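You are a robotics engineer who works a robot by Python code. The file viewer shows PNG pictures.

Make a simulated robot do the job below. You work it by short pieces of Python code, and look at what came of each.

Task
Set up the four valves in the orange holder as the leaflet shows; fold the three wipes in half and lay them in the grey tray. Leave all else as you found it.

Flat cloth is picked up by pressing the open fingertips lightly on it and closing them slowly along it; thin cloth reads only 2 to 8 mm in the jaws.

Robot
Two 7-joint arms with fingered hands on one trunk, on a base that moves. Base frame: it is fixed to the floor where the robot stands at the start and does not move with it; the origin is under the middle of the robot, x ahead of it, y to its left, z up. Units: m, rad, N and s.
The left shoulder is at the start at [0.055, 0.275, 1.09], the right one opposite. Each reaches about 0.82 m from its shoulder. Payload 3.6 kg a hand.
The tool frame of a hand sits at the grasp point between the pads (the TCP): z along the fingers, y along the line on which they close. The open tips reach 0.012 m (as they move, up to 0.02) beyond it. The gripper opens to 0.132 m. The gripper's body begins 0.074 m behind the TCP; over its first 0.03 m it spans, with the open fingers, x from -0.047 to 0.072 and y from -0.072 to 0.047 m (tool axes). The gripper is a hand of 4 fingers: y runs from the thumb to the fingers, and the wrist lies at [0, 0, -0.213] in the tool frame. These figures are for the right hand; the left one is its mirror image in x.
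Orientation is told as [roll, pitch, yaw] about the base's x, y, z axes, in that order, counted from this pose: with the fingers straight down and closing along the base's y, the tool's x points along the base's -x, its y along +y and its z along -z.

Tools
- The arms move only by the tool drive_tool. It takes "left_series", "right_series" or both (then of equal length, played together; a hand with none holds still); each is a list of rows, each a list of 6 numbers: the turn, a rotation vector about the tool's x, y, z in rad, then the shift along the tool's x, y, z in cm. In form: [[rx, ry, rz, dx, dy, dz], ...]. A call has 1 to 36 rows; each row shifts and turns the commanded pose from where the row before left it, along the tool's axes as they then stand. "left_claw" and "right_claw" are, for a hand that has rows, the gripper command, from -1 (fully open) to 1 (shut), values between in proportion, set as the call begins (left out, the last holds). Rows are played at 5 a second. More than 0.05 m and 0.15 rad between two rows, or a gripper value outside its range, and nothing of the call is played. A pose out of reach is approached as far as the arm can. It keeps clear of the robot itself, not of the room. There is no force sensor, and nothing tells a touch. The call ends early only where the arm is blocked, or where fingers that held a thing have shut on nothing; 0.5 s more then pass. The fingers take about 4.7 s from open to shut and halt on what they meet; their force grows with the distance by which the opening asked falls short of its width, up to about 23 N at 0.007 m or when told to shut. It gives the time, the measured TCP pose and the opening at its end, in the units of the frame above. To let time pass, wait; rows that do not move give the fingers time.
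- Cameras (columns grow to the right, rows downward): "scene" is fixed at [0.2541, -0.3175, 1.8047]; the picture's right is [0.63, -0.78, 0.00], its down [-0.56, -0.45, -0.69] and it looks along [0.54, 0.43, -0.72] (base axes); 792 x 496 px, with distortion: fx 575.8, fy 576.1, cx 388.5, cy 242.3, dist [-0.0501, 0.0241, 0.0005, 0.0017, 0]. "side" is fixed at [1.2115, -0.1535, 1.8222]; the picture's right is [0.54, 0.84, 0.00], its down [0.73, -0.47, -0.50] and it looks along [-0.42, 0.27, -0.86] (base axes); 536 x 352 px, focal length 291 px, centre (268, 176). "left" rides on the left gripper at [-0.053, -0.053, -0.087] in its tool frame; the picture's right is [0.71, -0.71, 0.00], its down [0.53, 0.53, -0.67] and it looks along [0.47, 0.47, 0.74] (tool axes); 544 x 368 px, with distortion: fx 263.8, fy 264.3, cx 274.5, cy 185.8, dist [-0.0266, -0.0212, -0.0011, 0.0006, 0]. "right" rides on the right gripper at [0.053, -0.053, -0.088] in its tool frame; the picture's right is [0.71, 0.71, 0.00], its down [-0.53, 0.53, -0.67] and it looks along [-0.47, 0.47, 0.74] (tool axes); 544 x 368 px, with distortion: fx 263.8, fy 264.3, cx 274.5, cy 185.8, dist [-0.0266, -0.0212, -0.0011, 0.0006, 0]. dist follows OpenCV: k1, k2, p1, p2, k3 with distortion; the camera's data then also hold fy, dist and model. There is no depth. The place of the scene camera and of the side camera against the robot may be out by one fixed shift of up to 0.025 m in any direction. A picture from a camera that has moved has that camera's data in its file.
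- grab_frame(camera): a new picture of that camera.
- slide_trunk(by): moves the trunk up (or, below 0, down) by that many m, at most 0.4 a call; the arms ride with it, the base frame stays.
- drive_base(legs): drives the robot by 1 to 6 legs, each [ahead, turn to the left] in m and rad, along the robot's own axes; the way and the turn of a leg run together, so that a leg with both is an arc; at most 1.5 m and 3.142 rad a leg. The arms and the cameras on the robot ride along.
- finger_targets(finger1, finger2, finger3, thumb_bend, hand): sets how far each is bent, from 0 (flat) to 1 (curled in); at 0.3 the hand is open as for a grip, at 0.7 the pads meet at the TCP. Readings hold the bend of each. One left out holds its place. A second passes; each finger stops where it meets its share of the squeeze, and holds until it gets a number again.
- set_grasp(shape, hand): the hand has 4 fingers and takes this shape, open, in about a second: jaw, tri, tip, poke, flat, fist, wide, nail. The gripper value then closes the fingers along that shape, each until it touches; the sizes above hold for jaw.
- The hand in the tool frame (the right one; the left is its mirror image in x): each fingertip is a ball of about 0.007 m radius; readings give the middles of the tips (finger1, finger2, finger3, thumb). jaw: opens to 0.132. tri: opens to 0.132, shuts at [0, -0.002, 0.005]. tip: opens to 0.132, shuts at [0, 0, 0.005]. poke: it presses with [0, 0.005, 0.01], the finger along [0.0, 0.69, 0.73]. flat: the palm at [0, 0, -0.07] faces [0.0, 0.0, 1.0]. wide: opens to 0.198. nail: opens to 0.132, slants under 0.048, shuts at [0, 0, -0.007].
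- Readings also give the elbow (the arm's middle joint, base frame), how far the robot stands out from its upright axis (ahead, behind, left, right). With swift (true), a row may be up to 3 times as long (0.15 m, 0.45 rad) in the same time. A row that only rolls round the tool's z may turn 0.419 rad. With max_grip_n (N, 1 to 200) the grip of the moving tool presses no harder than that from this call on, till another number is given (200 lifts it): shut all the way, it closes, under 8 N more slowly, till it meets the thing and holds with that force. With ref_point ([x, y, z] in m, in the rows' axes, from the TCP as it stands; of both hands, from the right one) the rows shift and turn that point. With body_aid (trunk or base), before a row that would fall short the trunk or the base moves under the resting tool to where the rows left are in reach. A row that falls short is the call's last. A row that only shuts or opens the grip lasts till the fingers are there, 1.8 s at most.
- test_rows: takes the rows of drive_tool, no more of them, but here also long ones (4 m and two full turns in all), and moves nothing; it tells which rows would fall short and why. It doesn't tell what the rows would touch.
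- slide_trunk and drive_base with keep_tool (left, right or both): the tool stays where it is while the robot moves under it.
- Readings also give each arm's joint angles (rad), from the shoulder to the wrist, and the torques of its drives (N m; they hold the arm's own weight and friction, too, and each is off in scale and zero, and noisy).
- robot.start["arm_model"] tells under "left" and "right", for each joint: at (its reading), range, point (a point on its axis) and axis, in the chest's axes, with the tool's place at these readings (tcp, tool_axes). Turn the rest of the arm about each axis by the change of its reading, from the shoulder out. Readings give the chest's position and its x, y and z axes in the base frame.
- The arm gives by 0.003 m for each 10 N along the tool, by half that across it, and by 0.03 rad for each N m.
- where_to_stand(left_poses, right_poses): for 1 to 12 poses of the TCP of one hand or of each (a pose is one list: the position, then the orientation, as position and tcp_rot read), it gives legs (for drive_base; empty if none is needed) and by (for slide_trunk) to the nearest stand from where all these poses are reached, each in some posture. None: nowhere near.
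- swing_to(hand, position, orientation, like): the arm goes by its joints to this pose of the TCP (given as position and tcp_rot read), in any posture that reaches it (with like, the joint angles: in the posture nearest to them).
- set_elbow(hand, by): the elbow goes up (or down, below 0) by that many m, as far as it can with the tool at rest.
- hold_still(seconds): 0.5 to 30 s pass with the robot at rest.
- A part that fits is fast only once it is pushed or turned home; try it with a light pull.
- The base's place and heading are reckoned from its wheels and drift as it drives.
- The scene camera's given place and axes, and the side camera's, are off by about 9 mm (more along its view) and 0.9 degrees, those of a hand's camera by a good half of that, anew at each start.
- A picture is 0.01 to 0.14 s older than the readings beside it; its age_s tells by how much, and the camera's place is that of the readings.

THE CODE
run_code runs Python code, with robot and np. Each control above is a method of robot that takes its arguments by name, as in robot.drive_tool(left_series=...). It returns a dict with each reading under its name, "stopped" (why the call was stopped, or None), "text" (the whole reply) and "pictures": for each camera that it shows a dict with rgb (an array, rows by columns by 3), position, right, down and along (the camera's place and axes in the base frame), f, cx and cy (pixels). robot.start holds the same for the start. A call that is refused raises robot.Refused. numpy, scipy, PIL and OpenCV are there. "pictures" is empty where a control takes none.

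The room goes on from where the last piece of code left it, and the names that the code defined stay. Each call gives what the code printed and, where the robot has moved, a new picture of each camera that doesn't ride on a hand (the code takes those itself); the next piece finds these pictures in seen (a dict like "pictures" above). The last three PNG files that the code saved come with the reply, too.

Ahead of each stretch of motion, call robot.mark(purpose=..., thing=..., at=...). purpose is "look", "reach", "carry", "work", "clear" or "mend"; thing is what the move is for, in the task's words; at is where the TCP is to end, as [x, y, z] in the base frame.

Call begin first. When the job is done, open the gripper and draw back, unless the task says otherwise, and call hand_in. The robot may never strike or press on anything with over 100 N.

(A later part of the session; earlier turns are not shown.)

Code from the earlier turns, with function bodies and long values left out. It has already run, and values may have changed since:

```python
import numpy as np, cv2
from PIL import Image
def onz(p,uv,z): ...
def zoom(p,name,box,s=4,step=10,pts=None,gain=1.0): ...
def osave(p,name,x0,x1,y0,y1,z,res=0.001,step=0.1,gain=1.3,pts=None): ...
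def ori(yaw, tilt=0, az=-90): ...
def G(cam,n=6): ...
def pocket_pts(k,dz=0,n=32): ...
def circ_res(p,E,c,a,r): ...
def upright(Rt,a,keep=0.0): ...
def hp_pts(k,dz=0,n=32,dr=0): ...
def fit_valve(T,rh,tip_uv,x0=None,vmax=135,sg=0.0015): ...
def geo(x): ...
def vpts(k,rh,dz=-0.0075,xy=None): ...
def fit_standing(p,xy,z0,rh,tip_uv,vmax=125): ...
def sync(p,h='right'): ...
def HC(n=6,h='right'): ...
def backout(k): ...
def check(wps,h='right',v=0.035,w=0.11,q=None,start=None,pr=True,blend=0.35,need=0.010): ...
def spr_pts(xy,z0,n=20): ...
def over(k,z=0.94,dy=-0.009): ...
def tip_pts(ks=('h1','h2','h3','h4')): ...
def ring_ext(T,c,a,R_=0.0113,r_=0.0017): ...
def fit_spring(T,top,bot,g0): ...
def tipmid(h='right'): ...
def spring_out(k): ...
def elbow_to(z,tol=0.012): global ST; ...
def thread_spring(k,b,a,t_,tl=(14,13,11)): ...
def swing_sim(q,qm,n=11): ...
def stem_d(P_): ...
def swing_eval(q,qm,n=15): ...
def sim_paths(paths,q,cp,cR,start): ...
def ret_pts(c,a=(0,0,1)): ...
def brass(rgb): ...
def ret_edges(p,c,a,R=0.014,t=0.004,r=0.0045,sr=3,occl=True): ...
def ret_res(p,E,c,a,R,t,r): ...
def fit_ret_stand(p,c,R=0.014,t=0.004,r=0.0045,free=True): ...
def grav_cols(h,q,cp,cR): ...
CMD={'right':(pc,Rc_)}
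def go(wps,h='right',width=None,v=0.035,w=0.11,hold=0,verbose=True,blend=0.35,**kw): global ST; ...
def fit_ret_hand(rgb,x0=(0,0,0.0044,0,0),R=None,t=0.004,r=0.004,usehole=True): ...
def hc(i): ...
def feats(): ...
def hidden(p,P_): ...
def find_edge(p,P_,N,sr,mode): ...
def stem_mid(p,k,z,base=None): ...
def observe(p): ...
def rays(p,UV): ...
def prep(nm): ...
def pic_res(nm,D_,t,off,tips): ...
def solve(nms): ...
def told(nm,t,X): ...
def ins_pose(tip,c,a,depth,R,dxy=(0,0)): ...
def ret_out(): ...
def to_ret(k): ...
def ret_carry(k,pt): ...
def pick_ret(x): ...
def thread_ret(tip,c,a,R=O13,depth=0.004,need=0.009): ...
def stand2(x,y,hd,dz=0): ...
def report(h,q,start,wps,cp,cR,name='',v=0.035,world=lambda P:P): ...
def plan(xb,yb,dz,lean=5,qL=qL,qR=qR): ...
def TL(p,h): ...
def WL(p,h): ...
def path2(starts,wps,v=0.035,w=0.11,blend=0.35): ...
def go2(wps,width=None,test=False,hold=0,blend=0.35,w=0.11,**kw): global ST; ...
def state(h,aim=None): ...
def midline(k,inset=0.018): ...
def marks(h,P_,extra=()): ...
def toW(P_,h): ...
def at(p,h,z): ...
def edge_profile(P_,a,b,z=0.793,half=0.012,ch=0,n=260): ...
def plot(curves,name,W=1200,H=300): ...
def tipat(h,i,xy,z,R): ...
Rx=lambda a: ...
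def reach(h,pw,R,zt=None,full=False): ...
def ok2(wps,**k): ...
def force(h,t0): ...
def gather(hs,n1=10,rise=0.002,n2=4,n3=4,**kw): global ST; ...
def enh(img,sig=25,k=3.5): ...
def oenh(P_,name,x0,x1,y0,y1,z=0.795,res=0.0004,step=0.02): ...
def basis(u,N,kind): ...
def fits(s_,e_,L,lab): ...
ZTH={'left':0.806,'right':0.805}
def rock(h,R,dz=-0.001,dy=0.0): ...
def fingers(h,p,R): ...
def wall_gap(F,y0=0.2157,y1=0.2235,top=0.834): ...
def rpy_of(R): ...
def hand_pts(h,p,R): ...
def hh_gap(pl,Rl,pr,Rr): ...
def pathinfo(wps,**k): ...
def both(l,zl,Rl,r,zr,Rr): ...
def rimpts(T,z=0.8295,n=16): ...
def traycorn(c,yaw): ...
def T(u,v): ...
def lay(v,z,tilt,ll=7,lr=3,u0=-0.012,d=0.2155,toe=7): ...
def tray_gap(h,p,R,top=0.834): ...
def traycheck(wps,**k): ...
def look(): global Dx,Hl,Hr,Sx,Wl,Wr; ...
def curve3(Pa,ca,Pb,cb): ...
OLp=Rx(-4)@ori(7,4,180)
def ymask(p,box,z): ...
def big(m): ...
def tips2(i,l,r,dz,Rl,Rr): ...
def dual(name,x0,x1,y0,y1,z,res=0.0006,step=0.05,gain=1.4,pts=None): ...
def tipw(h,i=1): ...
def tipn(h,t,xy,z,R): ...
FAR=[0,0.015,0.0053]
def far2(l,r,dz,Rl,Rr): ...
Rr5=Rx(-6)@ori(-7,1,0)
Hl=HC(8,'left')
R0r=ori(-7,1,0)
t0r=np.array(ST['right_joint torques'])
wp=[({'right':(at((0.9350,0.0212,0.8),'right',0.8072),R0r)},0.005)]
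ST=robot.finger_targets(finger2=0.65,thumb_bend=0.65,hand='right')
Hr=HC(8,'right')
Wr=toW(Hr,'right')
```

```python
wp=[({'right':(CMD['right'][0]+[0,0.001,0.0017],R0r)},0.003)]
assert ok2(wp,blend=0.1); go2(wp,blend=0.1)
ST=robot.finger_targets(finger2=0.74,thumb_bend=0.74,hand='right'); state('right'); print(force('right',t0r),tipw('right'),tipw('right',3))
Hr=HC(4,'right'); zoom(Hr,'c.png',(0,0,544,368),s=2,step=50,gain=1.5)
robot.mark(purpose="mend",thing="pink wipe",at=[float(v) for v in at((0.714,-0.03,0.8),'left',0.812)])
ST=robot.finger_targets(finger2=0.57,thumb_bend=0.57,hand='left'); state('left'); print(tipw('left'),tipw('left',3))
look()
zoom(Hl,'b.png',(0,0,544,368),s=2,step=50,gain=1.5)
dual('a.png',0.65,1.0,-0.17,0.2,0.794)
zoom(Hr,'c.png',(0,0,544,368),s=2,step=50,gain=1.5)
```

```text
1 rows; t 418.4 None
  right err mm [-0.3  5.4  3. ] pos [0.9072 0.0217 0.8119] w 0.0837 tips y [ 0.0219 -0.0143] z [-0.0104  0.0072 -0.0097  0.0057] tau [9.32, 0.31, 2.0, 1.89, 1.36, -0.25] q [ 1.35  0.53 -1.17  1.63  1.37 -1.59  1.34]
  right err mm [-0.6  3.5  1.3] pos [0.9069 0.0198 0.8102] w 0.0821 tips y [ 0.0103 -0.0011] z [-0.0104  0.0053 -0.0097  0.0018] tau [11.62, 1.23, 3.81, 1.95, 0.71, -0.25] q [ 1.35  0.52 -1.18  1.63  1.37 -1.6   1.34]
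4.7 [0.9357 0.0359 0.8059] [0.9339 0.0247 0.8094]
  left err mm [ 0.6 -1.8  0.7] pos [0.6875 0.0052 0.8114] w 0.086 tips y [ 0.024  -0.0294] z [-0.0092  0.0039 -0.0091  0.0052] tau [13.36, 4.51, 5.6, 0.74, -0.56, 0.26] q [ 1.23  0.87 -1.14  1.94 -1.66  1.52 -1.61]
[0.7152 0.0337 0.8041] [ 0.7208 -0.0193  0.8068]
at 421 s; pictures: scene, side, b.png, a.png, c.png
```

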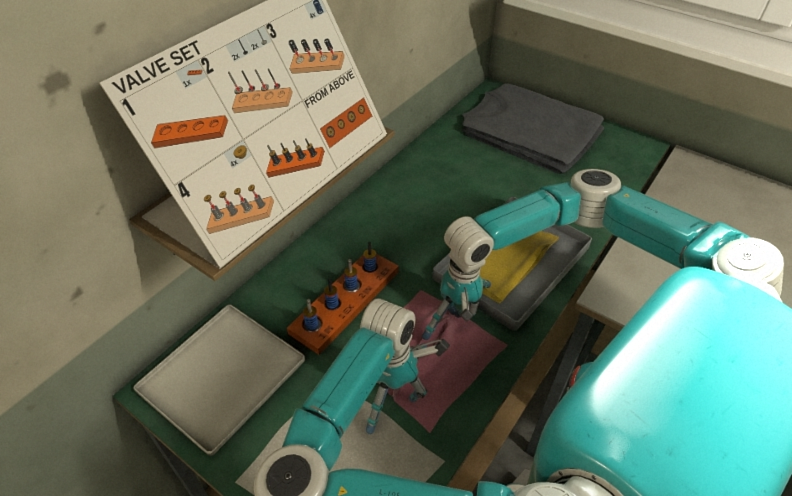

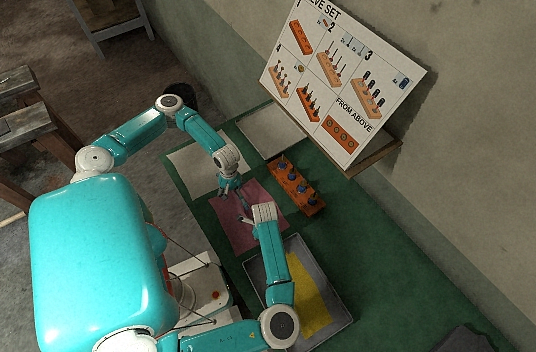

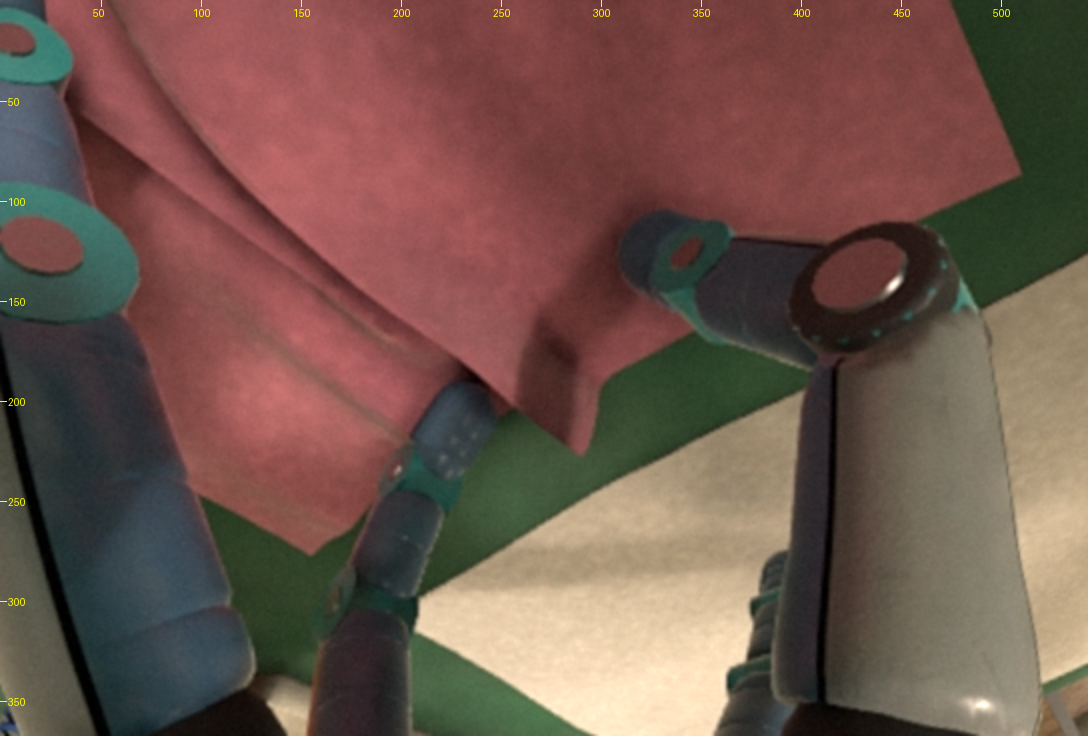

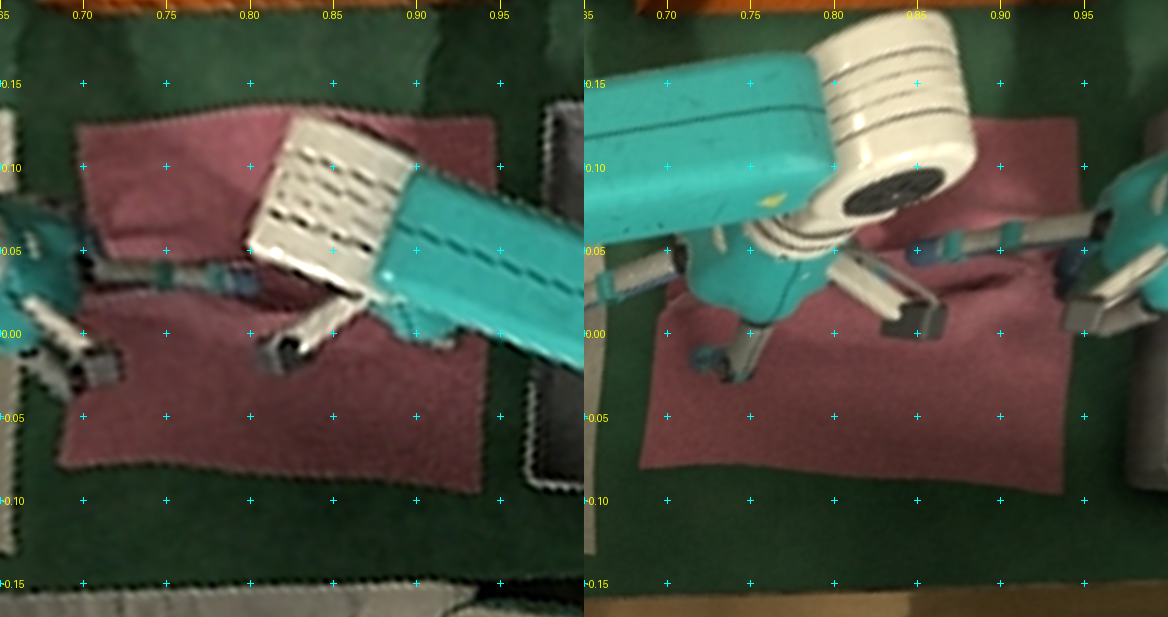

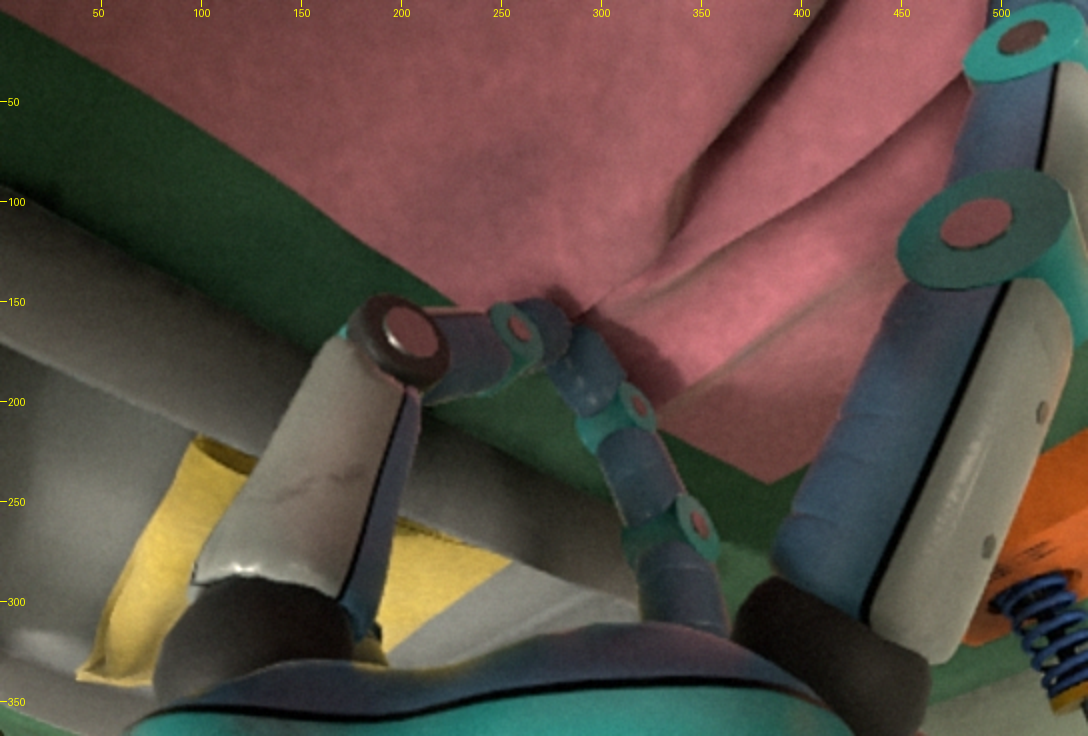

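```python
Hr=HC(10,'right'); Wr=toW(Hr,'right'); Hl=HC(10,'left'); Wl=toW(Hl,'left')
zoom(Hr,'c.png',(220,110,360,220),s=8,step=10,gain=2.0,pts=marks('right',Hr))
zoom(Hl,'b.png',(200,130,340,240),s=8,step=10,gain=2.0,pts=marks('left',Hl))
f=onz(Wl,(301,190),0.795); c=onz(Wl,(510,87),0.794); print(f,c,np.linalg.norm(f-c))
for z in (0.81,0.815,0.82,0.825): q=onz(Wl,(291,227),z); print(z,q,np.linalg.norm(q-f))
```

```text
[0.6961 0.0094 0.795 ] [ 0.6851 -0.0832  0.794 ] 0.09322560754624092
0.81 [0.6918 0.0195 0.81  ] 0.01857885157234364
0.815 [0.6961 0.0167 0.815 ] 0.02130076381805002
0.82 [0.7003 0.014  0.82  ] 0.02576591707620329
0.825 [0.7046 0.0112 0.825 ] 0.031235453516532768
at 421 s; pictures: c.png, b.png
```

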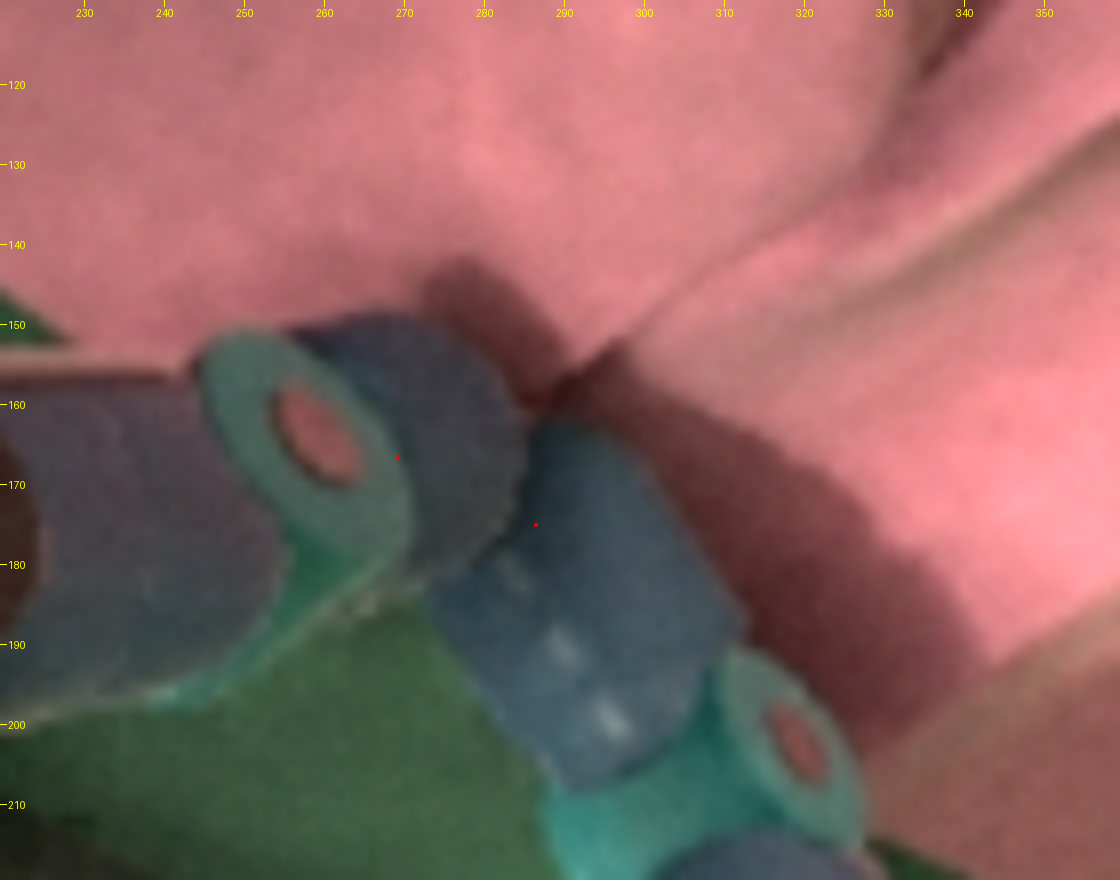

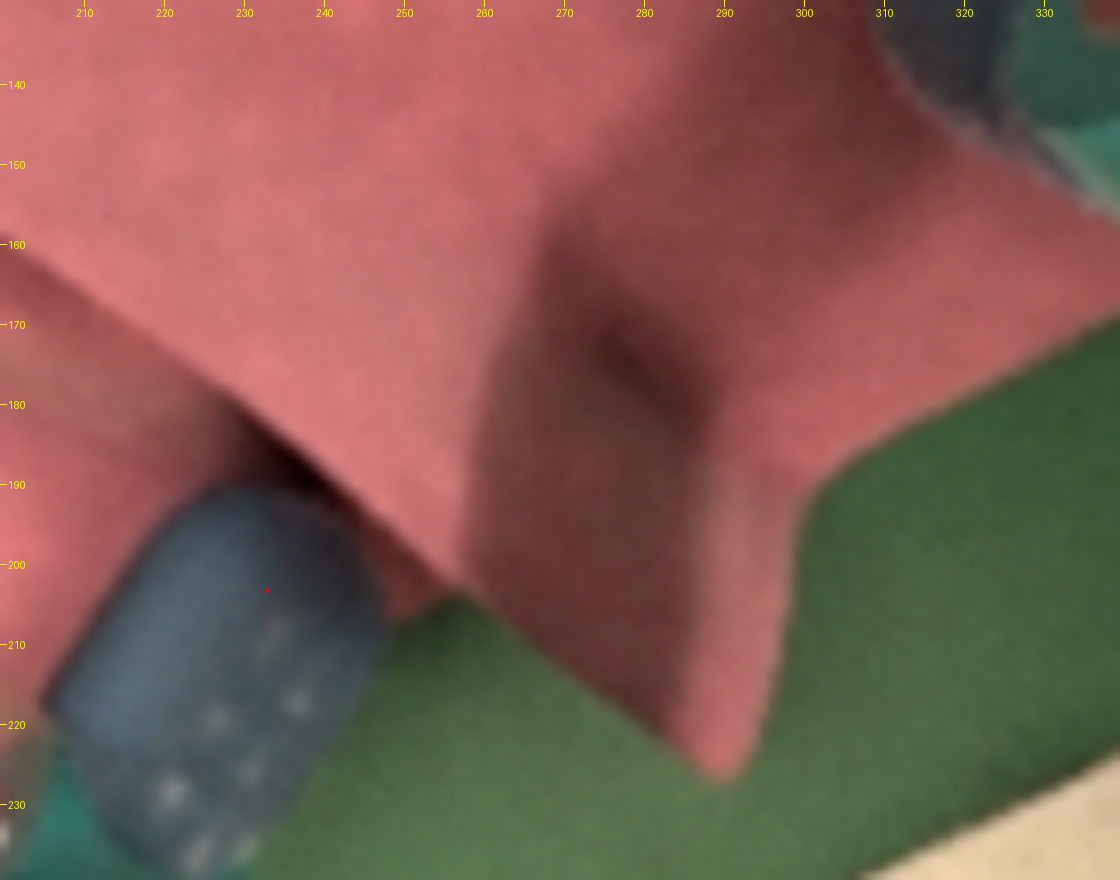

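```python
wp=[({'right':(CMD['right'][0]+[0,0.002,0.016],R0r)},0.006)]
assert ok2(wp,blend=0.15); robot.mark(purpose="work",thing="pink wipe",at=[float(v) for v in wp[-1][0]['right'][0]])
go2(wp,blend=0.15)
look()
zoom(Hr,'c.png',(0,0,544,368),s=2,step=50,gain=1.5)
zoom(Hr,'b.png',(200,100,380,240),s=6,step=10,gain=1.8,pts=marks('right',Hr))
```

```text
4 rows; t 422.2 None
  right err mm [-0.4  2.7 -0.3] pos [0.9071 0.021  0.8246] w 0.0823 tips y [ 0.0082 -0.003 ] z [-0.0104  0.004  -0.0097  0.0036] tau [13.02, 1.99, 4.61, 1.51, 0.04, 0.09] q [ 1.38  0.53 -1.17  1.63  1.41 -1.61  1.35]
at 422 s; pictures: scene, side, c.png, b.png
```

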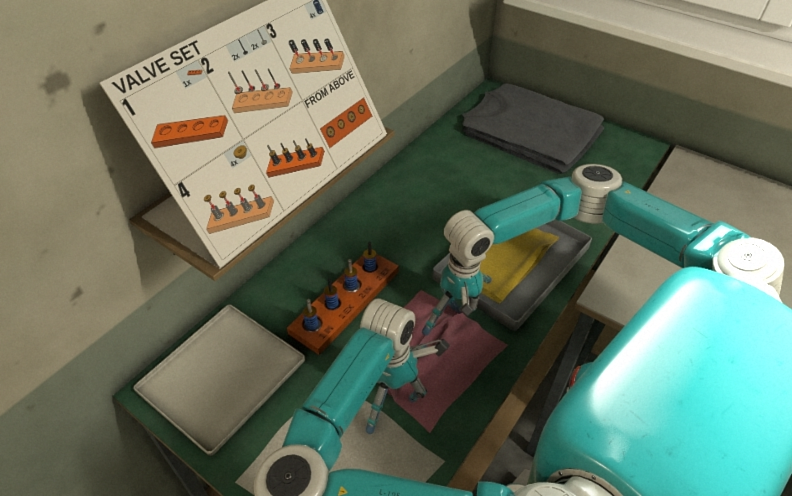

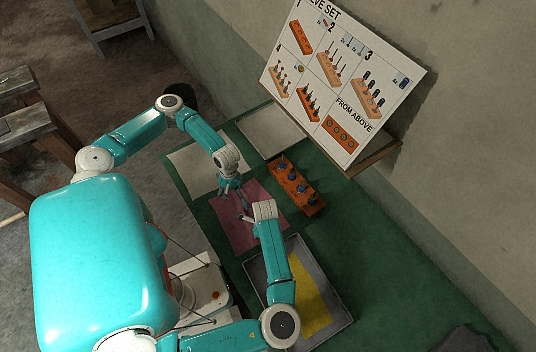

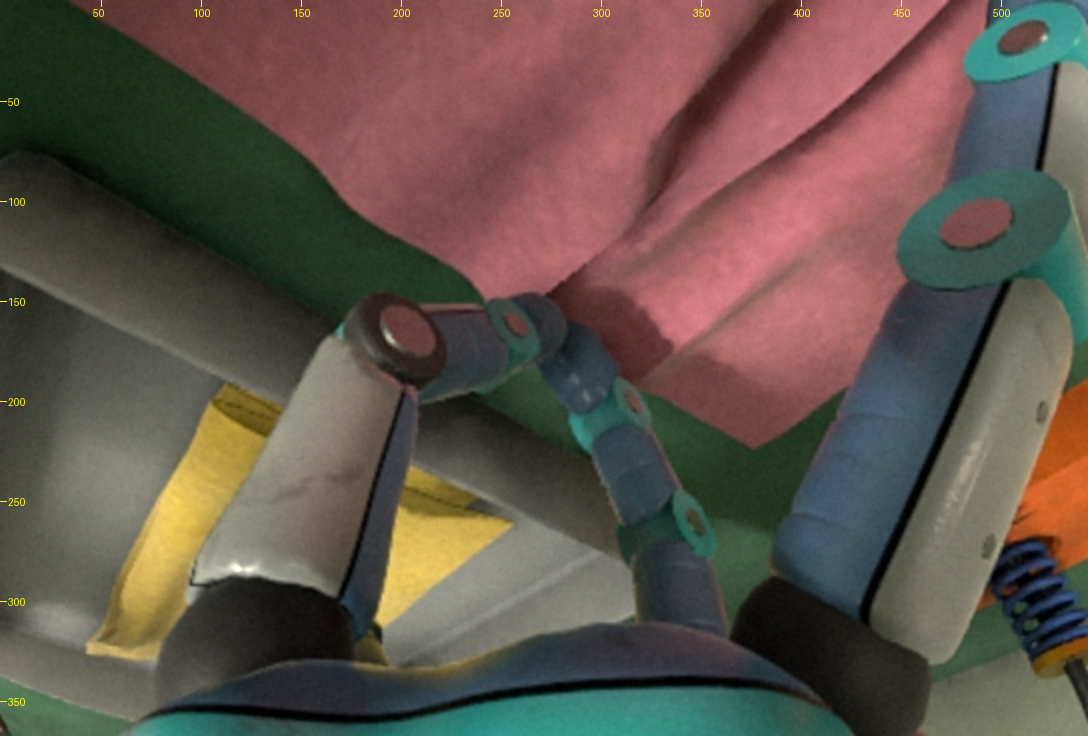

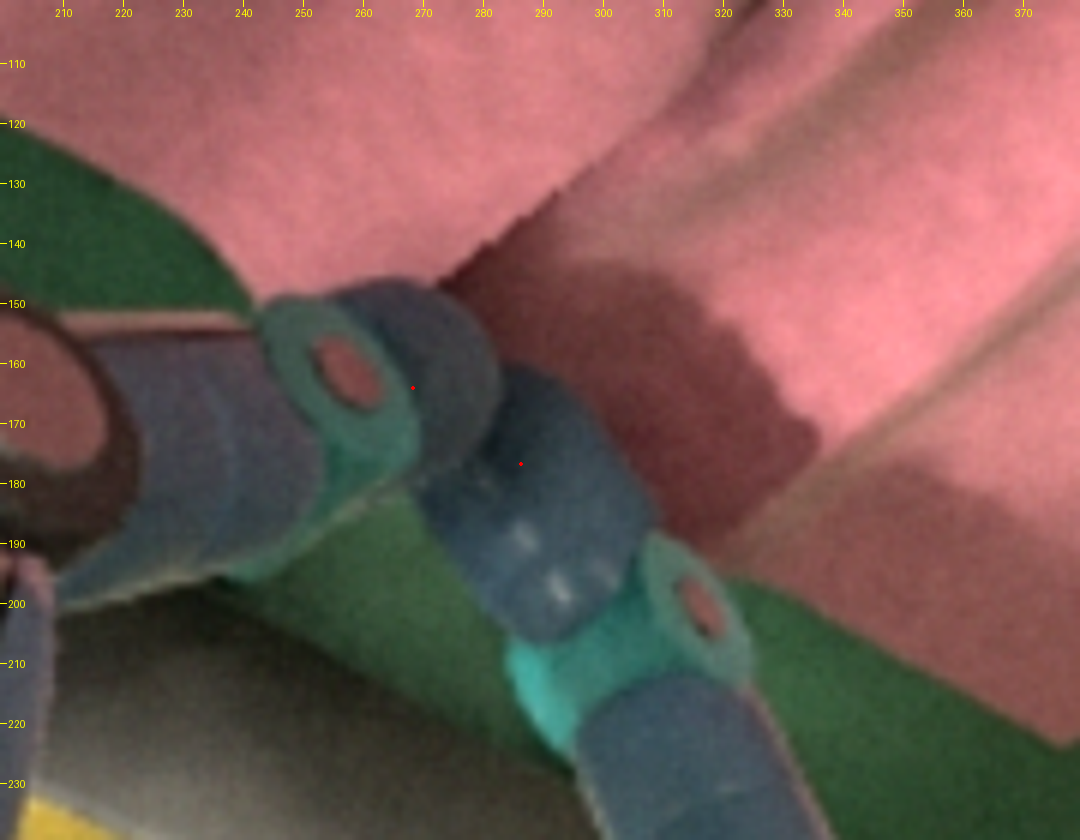

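```python
robot.mark(purpose="mend",thing="pink wipe",at=[float(v) for v in at((0.935,0.025,0.8),'right',0.81)])
ST=robot.finger_targets(finger2=0.53,thumb_bend=0.66,hand='right'); print(ST['right_fingertips'],tipw('right'),tipw('right',3))
Hr=HC(10,'right'); Wr=toW(Hr,'right'); Dx=G('side',6); Sx=G('scene',6)
zoom(Hr,'b.png',(170,70,380,230),s=5,step=10,gain=1.8,pts=marks('right',Hr))
osave(Wr,'c.png',0.8,1.02,-0.12,0.15,0.794,res=0.0003,step=0.05,gain=1.6,pts=[tipw('right')[:2],tipw('right',3)[:2]])
dual('a.png',0.65,1.0,-0.17,0.2,0.794)
```

```text
[[0.0963, 0.0002, -0.0104], [0.0008, 0.0297, 0.0044], [-0.0965, 0.0003, -0.0097], [-0.0001, -0.0129, 0.0051]] [0.9377 0.0562 0.8207] [0.933  0.0138 0.82  ]
at 423 s; pictures: scene, side, b.png, c.png, a.png
```

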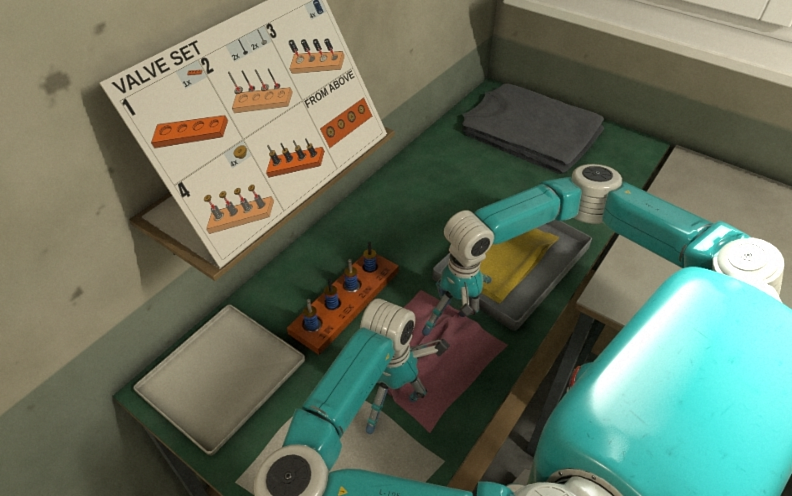

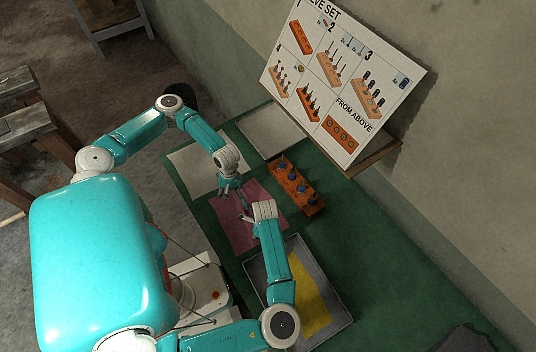

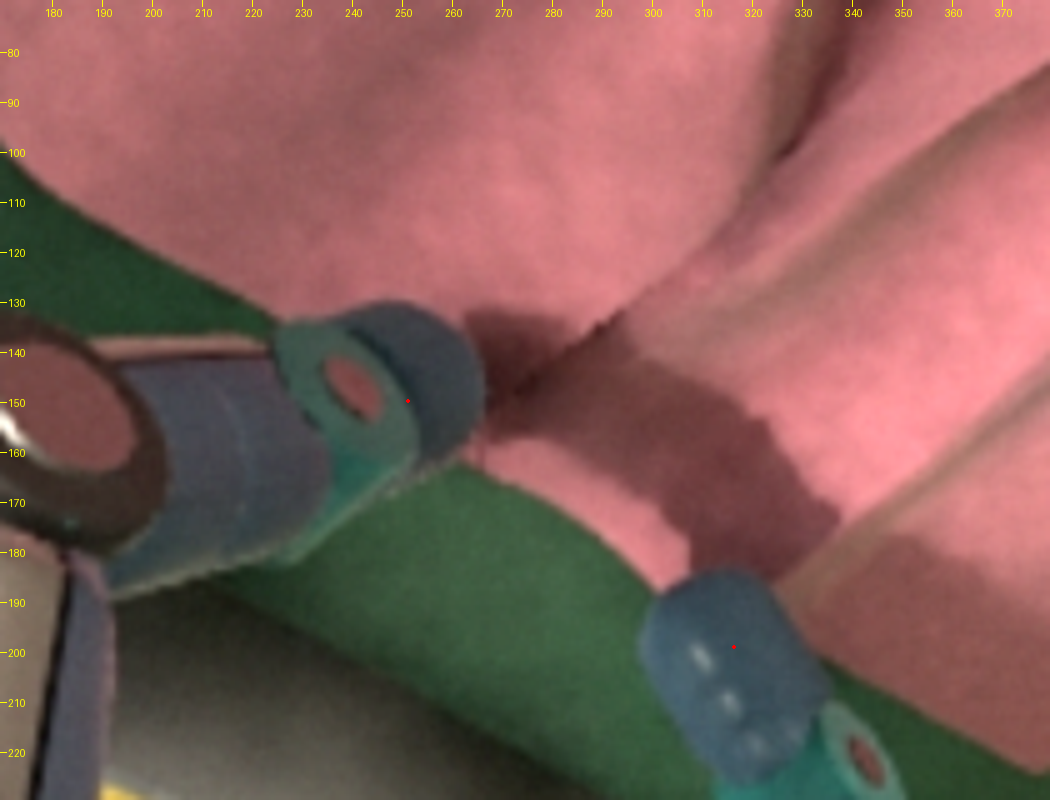

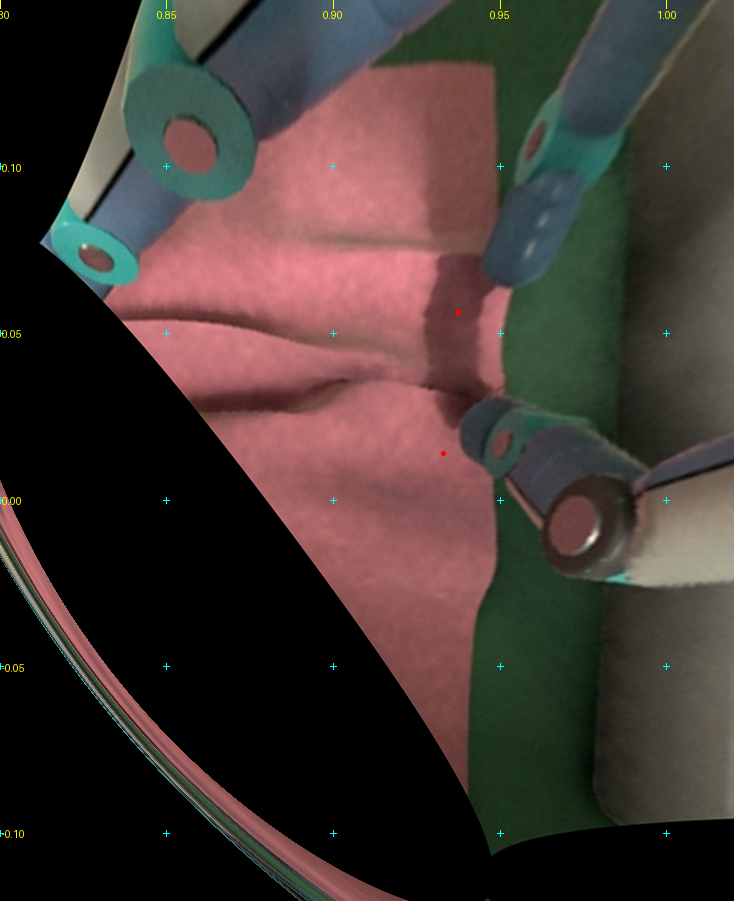

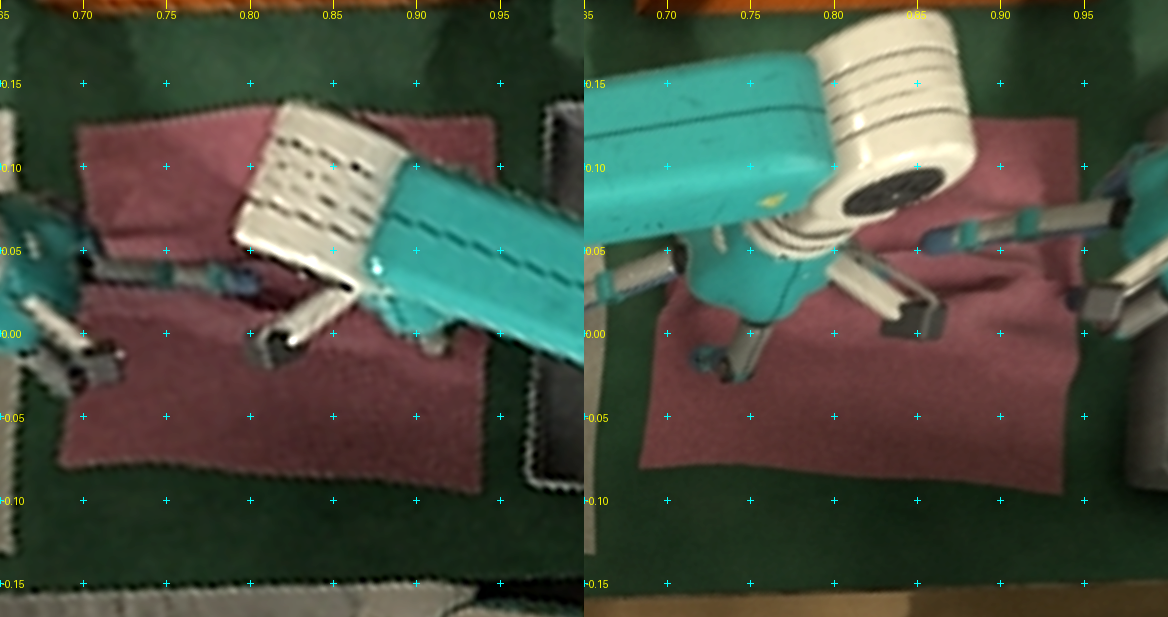

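```python
robot.mark(purpose="mend",thing="pink wipe",at=[float(v) for v in at((0.936,0.08,0.8),'right',0.81)])
ST=robot.finger_targets(finger2=0.65,thumb_bend=0.47,hand='right')
FL=[0,0.0285,0.0052]
def LR(l,zl,r,zr): return {'left':tipn('left',FL,l,ZTH['left']+zl,OLp),'right':tipn('right',FAR,r,ZTH['right']+zr,Rr5)}
wp=[({'left':(CMD['left'][0]+[0,0,0.008],OLp),'right':tipn('right',FAR,(0.937,0.053),ZTH['right']+0.012,Rr5)},0.008),
    (LR((0.714,0.048),0.008,(0.937,0.053),0.006),0.012),
    (LR((0.714,0.048),0.004,(0.937,0.053),-0.0022),0.005),
    (LR((0.714,0.048),0.004,(0.937,0.095),-0.0022),0.008)]
traycheck(wp,blend=0.1); P=pathinfo(wp,blend=0.1); assert ok2(wp,blend=0.1)
go2(wp,blend=0.1)
look(); print(tipw('left'),tipw('left',3),tipw('right'),tipw('right',3))
dual('a.png',0.65,1.0,-0.17,0.2,0.794)
zoom(Hr,'c.png',(0,0,544,368),s=2,step=50,gain=1.4)
zoom(Hl,'b.png',(0,0,544,368),s=2,step=50,gain=1.4)
```

```text
left [0.162, 0.162, 0.163, 0.163, 0.163, 0.163, 0.163, 0.163, 0.163, 0.163, 0.163] ('inner', 0.162)
right [0.034, 0.033, 0.03, 0.027, 0.023, 0.023, 0.023, 0.023, 0.022, 0.022, 0.022] ('outer', 0.022)
11 rows; dist [0.219 0.219 0.219 0.219 0.219 0.22  0.221 0.222 0.224 0.226 0.227] 
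 gap [0.017, 0.021, 0.019, 0.019, 0.02, 0.024, 0.029, 0.035, 0.042, 0.048, 0.052]
11 rows; t 426.9 None
  left err mm [ 0.5 -0.5  0.4] pos [0.6869 0.0146 0.8178] w 0.086 tips y [ 0.03   -0.0294] z [-0.0092  0.0039 -0.0091  0.0052] tau [13.27, 4.13, 6.48, 1.51, -0.33, 0.16] q [ 1.24  0.87 -1.13  1.91 -1.65  1.54 -1.64]
  right err mm [-0.4  2.5 -0.6] pos [0.9067 0.0774 0.8091] w 0.0925 tips y [ 0.0106 -0.0452] z [-0.0104  0.003  -0.0097  0.0054] tau [14.64, 2.99, 4.28, 1.52, -0.11, 0.17] q [ 1.42  0.39 -1.17  1.2   1.47 -1.62  1.06]
[0.7144 0.0491 0.81  ] [ 0.7203 -0.01    0.8132] [0.9354 0.0935 0.806 ] [0.929  0.0381 0.8094]
at 427 s; pictures: scene, side, a.png, c.png, b.png
```

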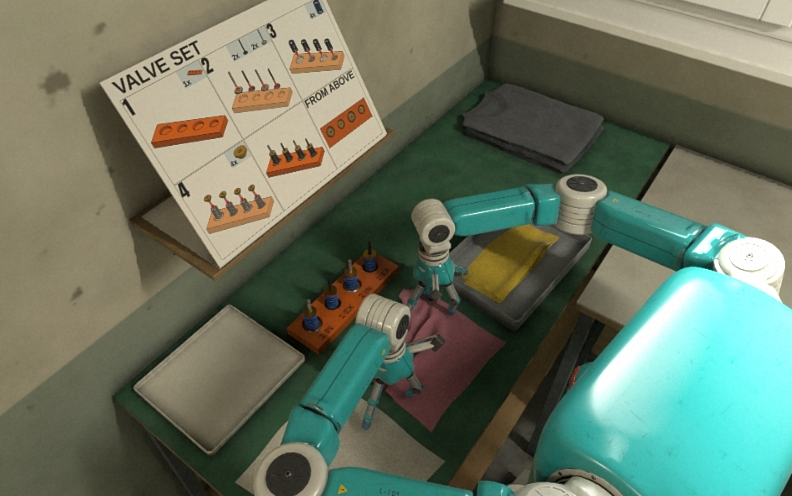

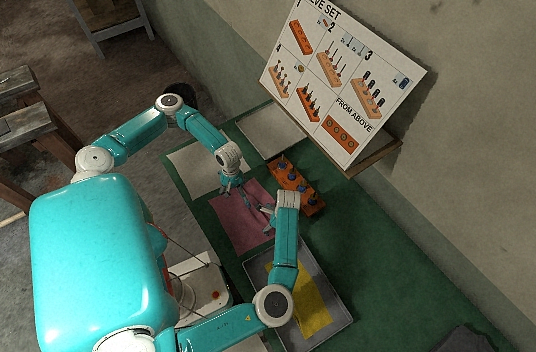

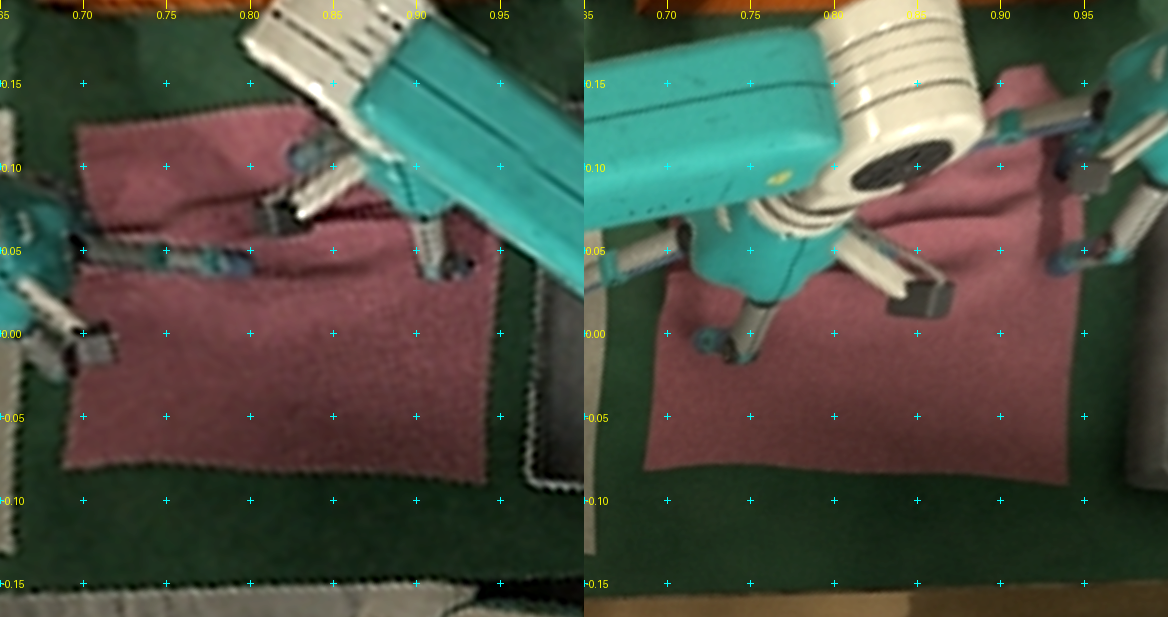

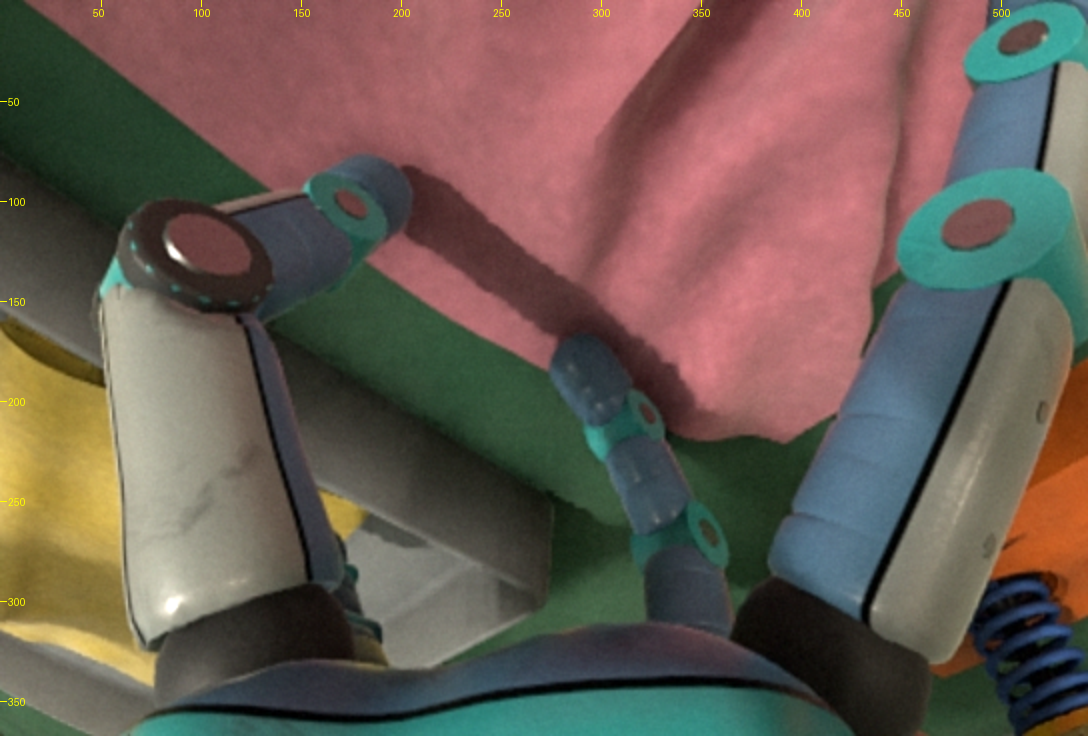

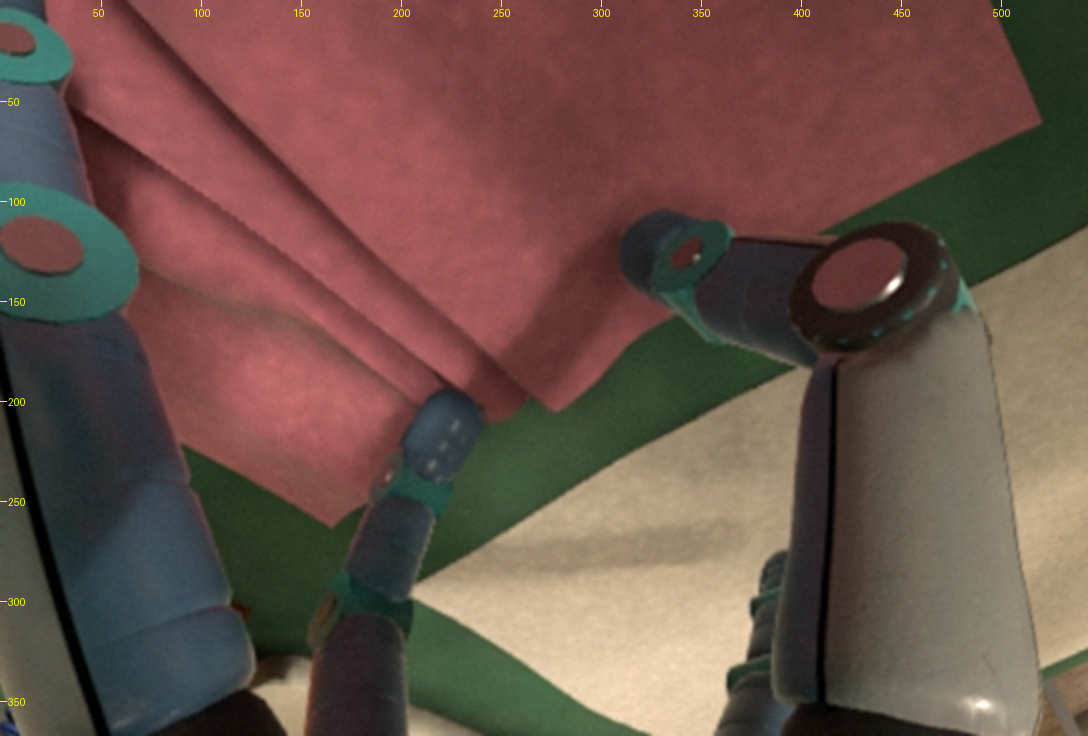

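```python
wp=[({'right':tipn('right',FAR,(0.937,0.0935-0.050),ZTH['right']-0.0015,Rr5)},0.008)]
assert ok2(wp,blend=0.15); robot.mark(purpose="work",thing="pink wipe",at=[float(v) for v in wp[-1][0]['right'][0]])
go2(wp,blend=0.15)
look(); print(tipw('left'),tipw('left',3),tipw('right'),tipw('right',3))
osave(Wl,'_1.png',0.64,0.82,-0.11,0.15,0.794,res=0.0003,step=0.05,gain=1.6,pts=[tipw('left')[:2],tipw('left',3)[:2]])
osave(Wr,'_2.png',0.83,1.01,-0.11,0.15,0.794,res=0.0003,step=0.05,gain=1.6,pts=[tipw('right')[:2],tipw('right',3)[:2]])
Image.fromarray(np.hstack([np.array(Image.open('_1.png')),np.array(Image.open('_2.png'))])).save('a.png')
zoom(Hr,'c.png',(0,0,544,368),s=2,step=50,gain=1.4)
zoom(Hl,'b.png',(0,0,544,368),s=2,step=50,gain=1.4)
```

```text
8 rows; t 428.9 None
  right err mm [-0.1  3.7  1.3] pos [0.9074 0.027  0.8117] w 0.0925 tips y [ 0.0157 -0.0452] z [-0.0104  0.005  -0.0097  0.0054] tau [11.83, 2.03, 3.44, 1.92, 0.63, -0.33] q [ 1.37  0.49 -1.18  1.5   1.47 -1.62  1.25]
[0.7143 0.0492 0.8097] [ 0.7202 -0.0098  0.8129] [0.9369 0.0479 0.8062] [ 0.9295 -0.0122  0.8117]
at 429 s; pictures: scene, side, a.png, c.png, b.png
```

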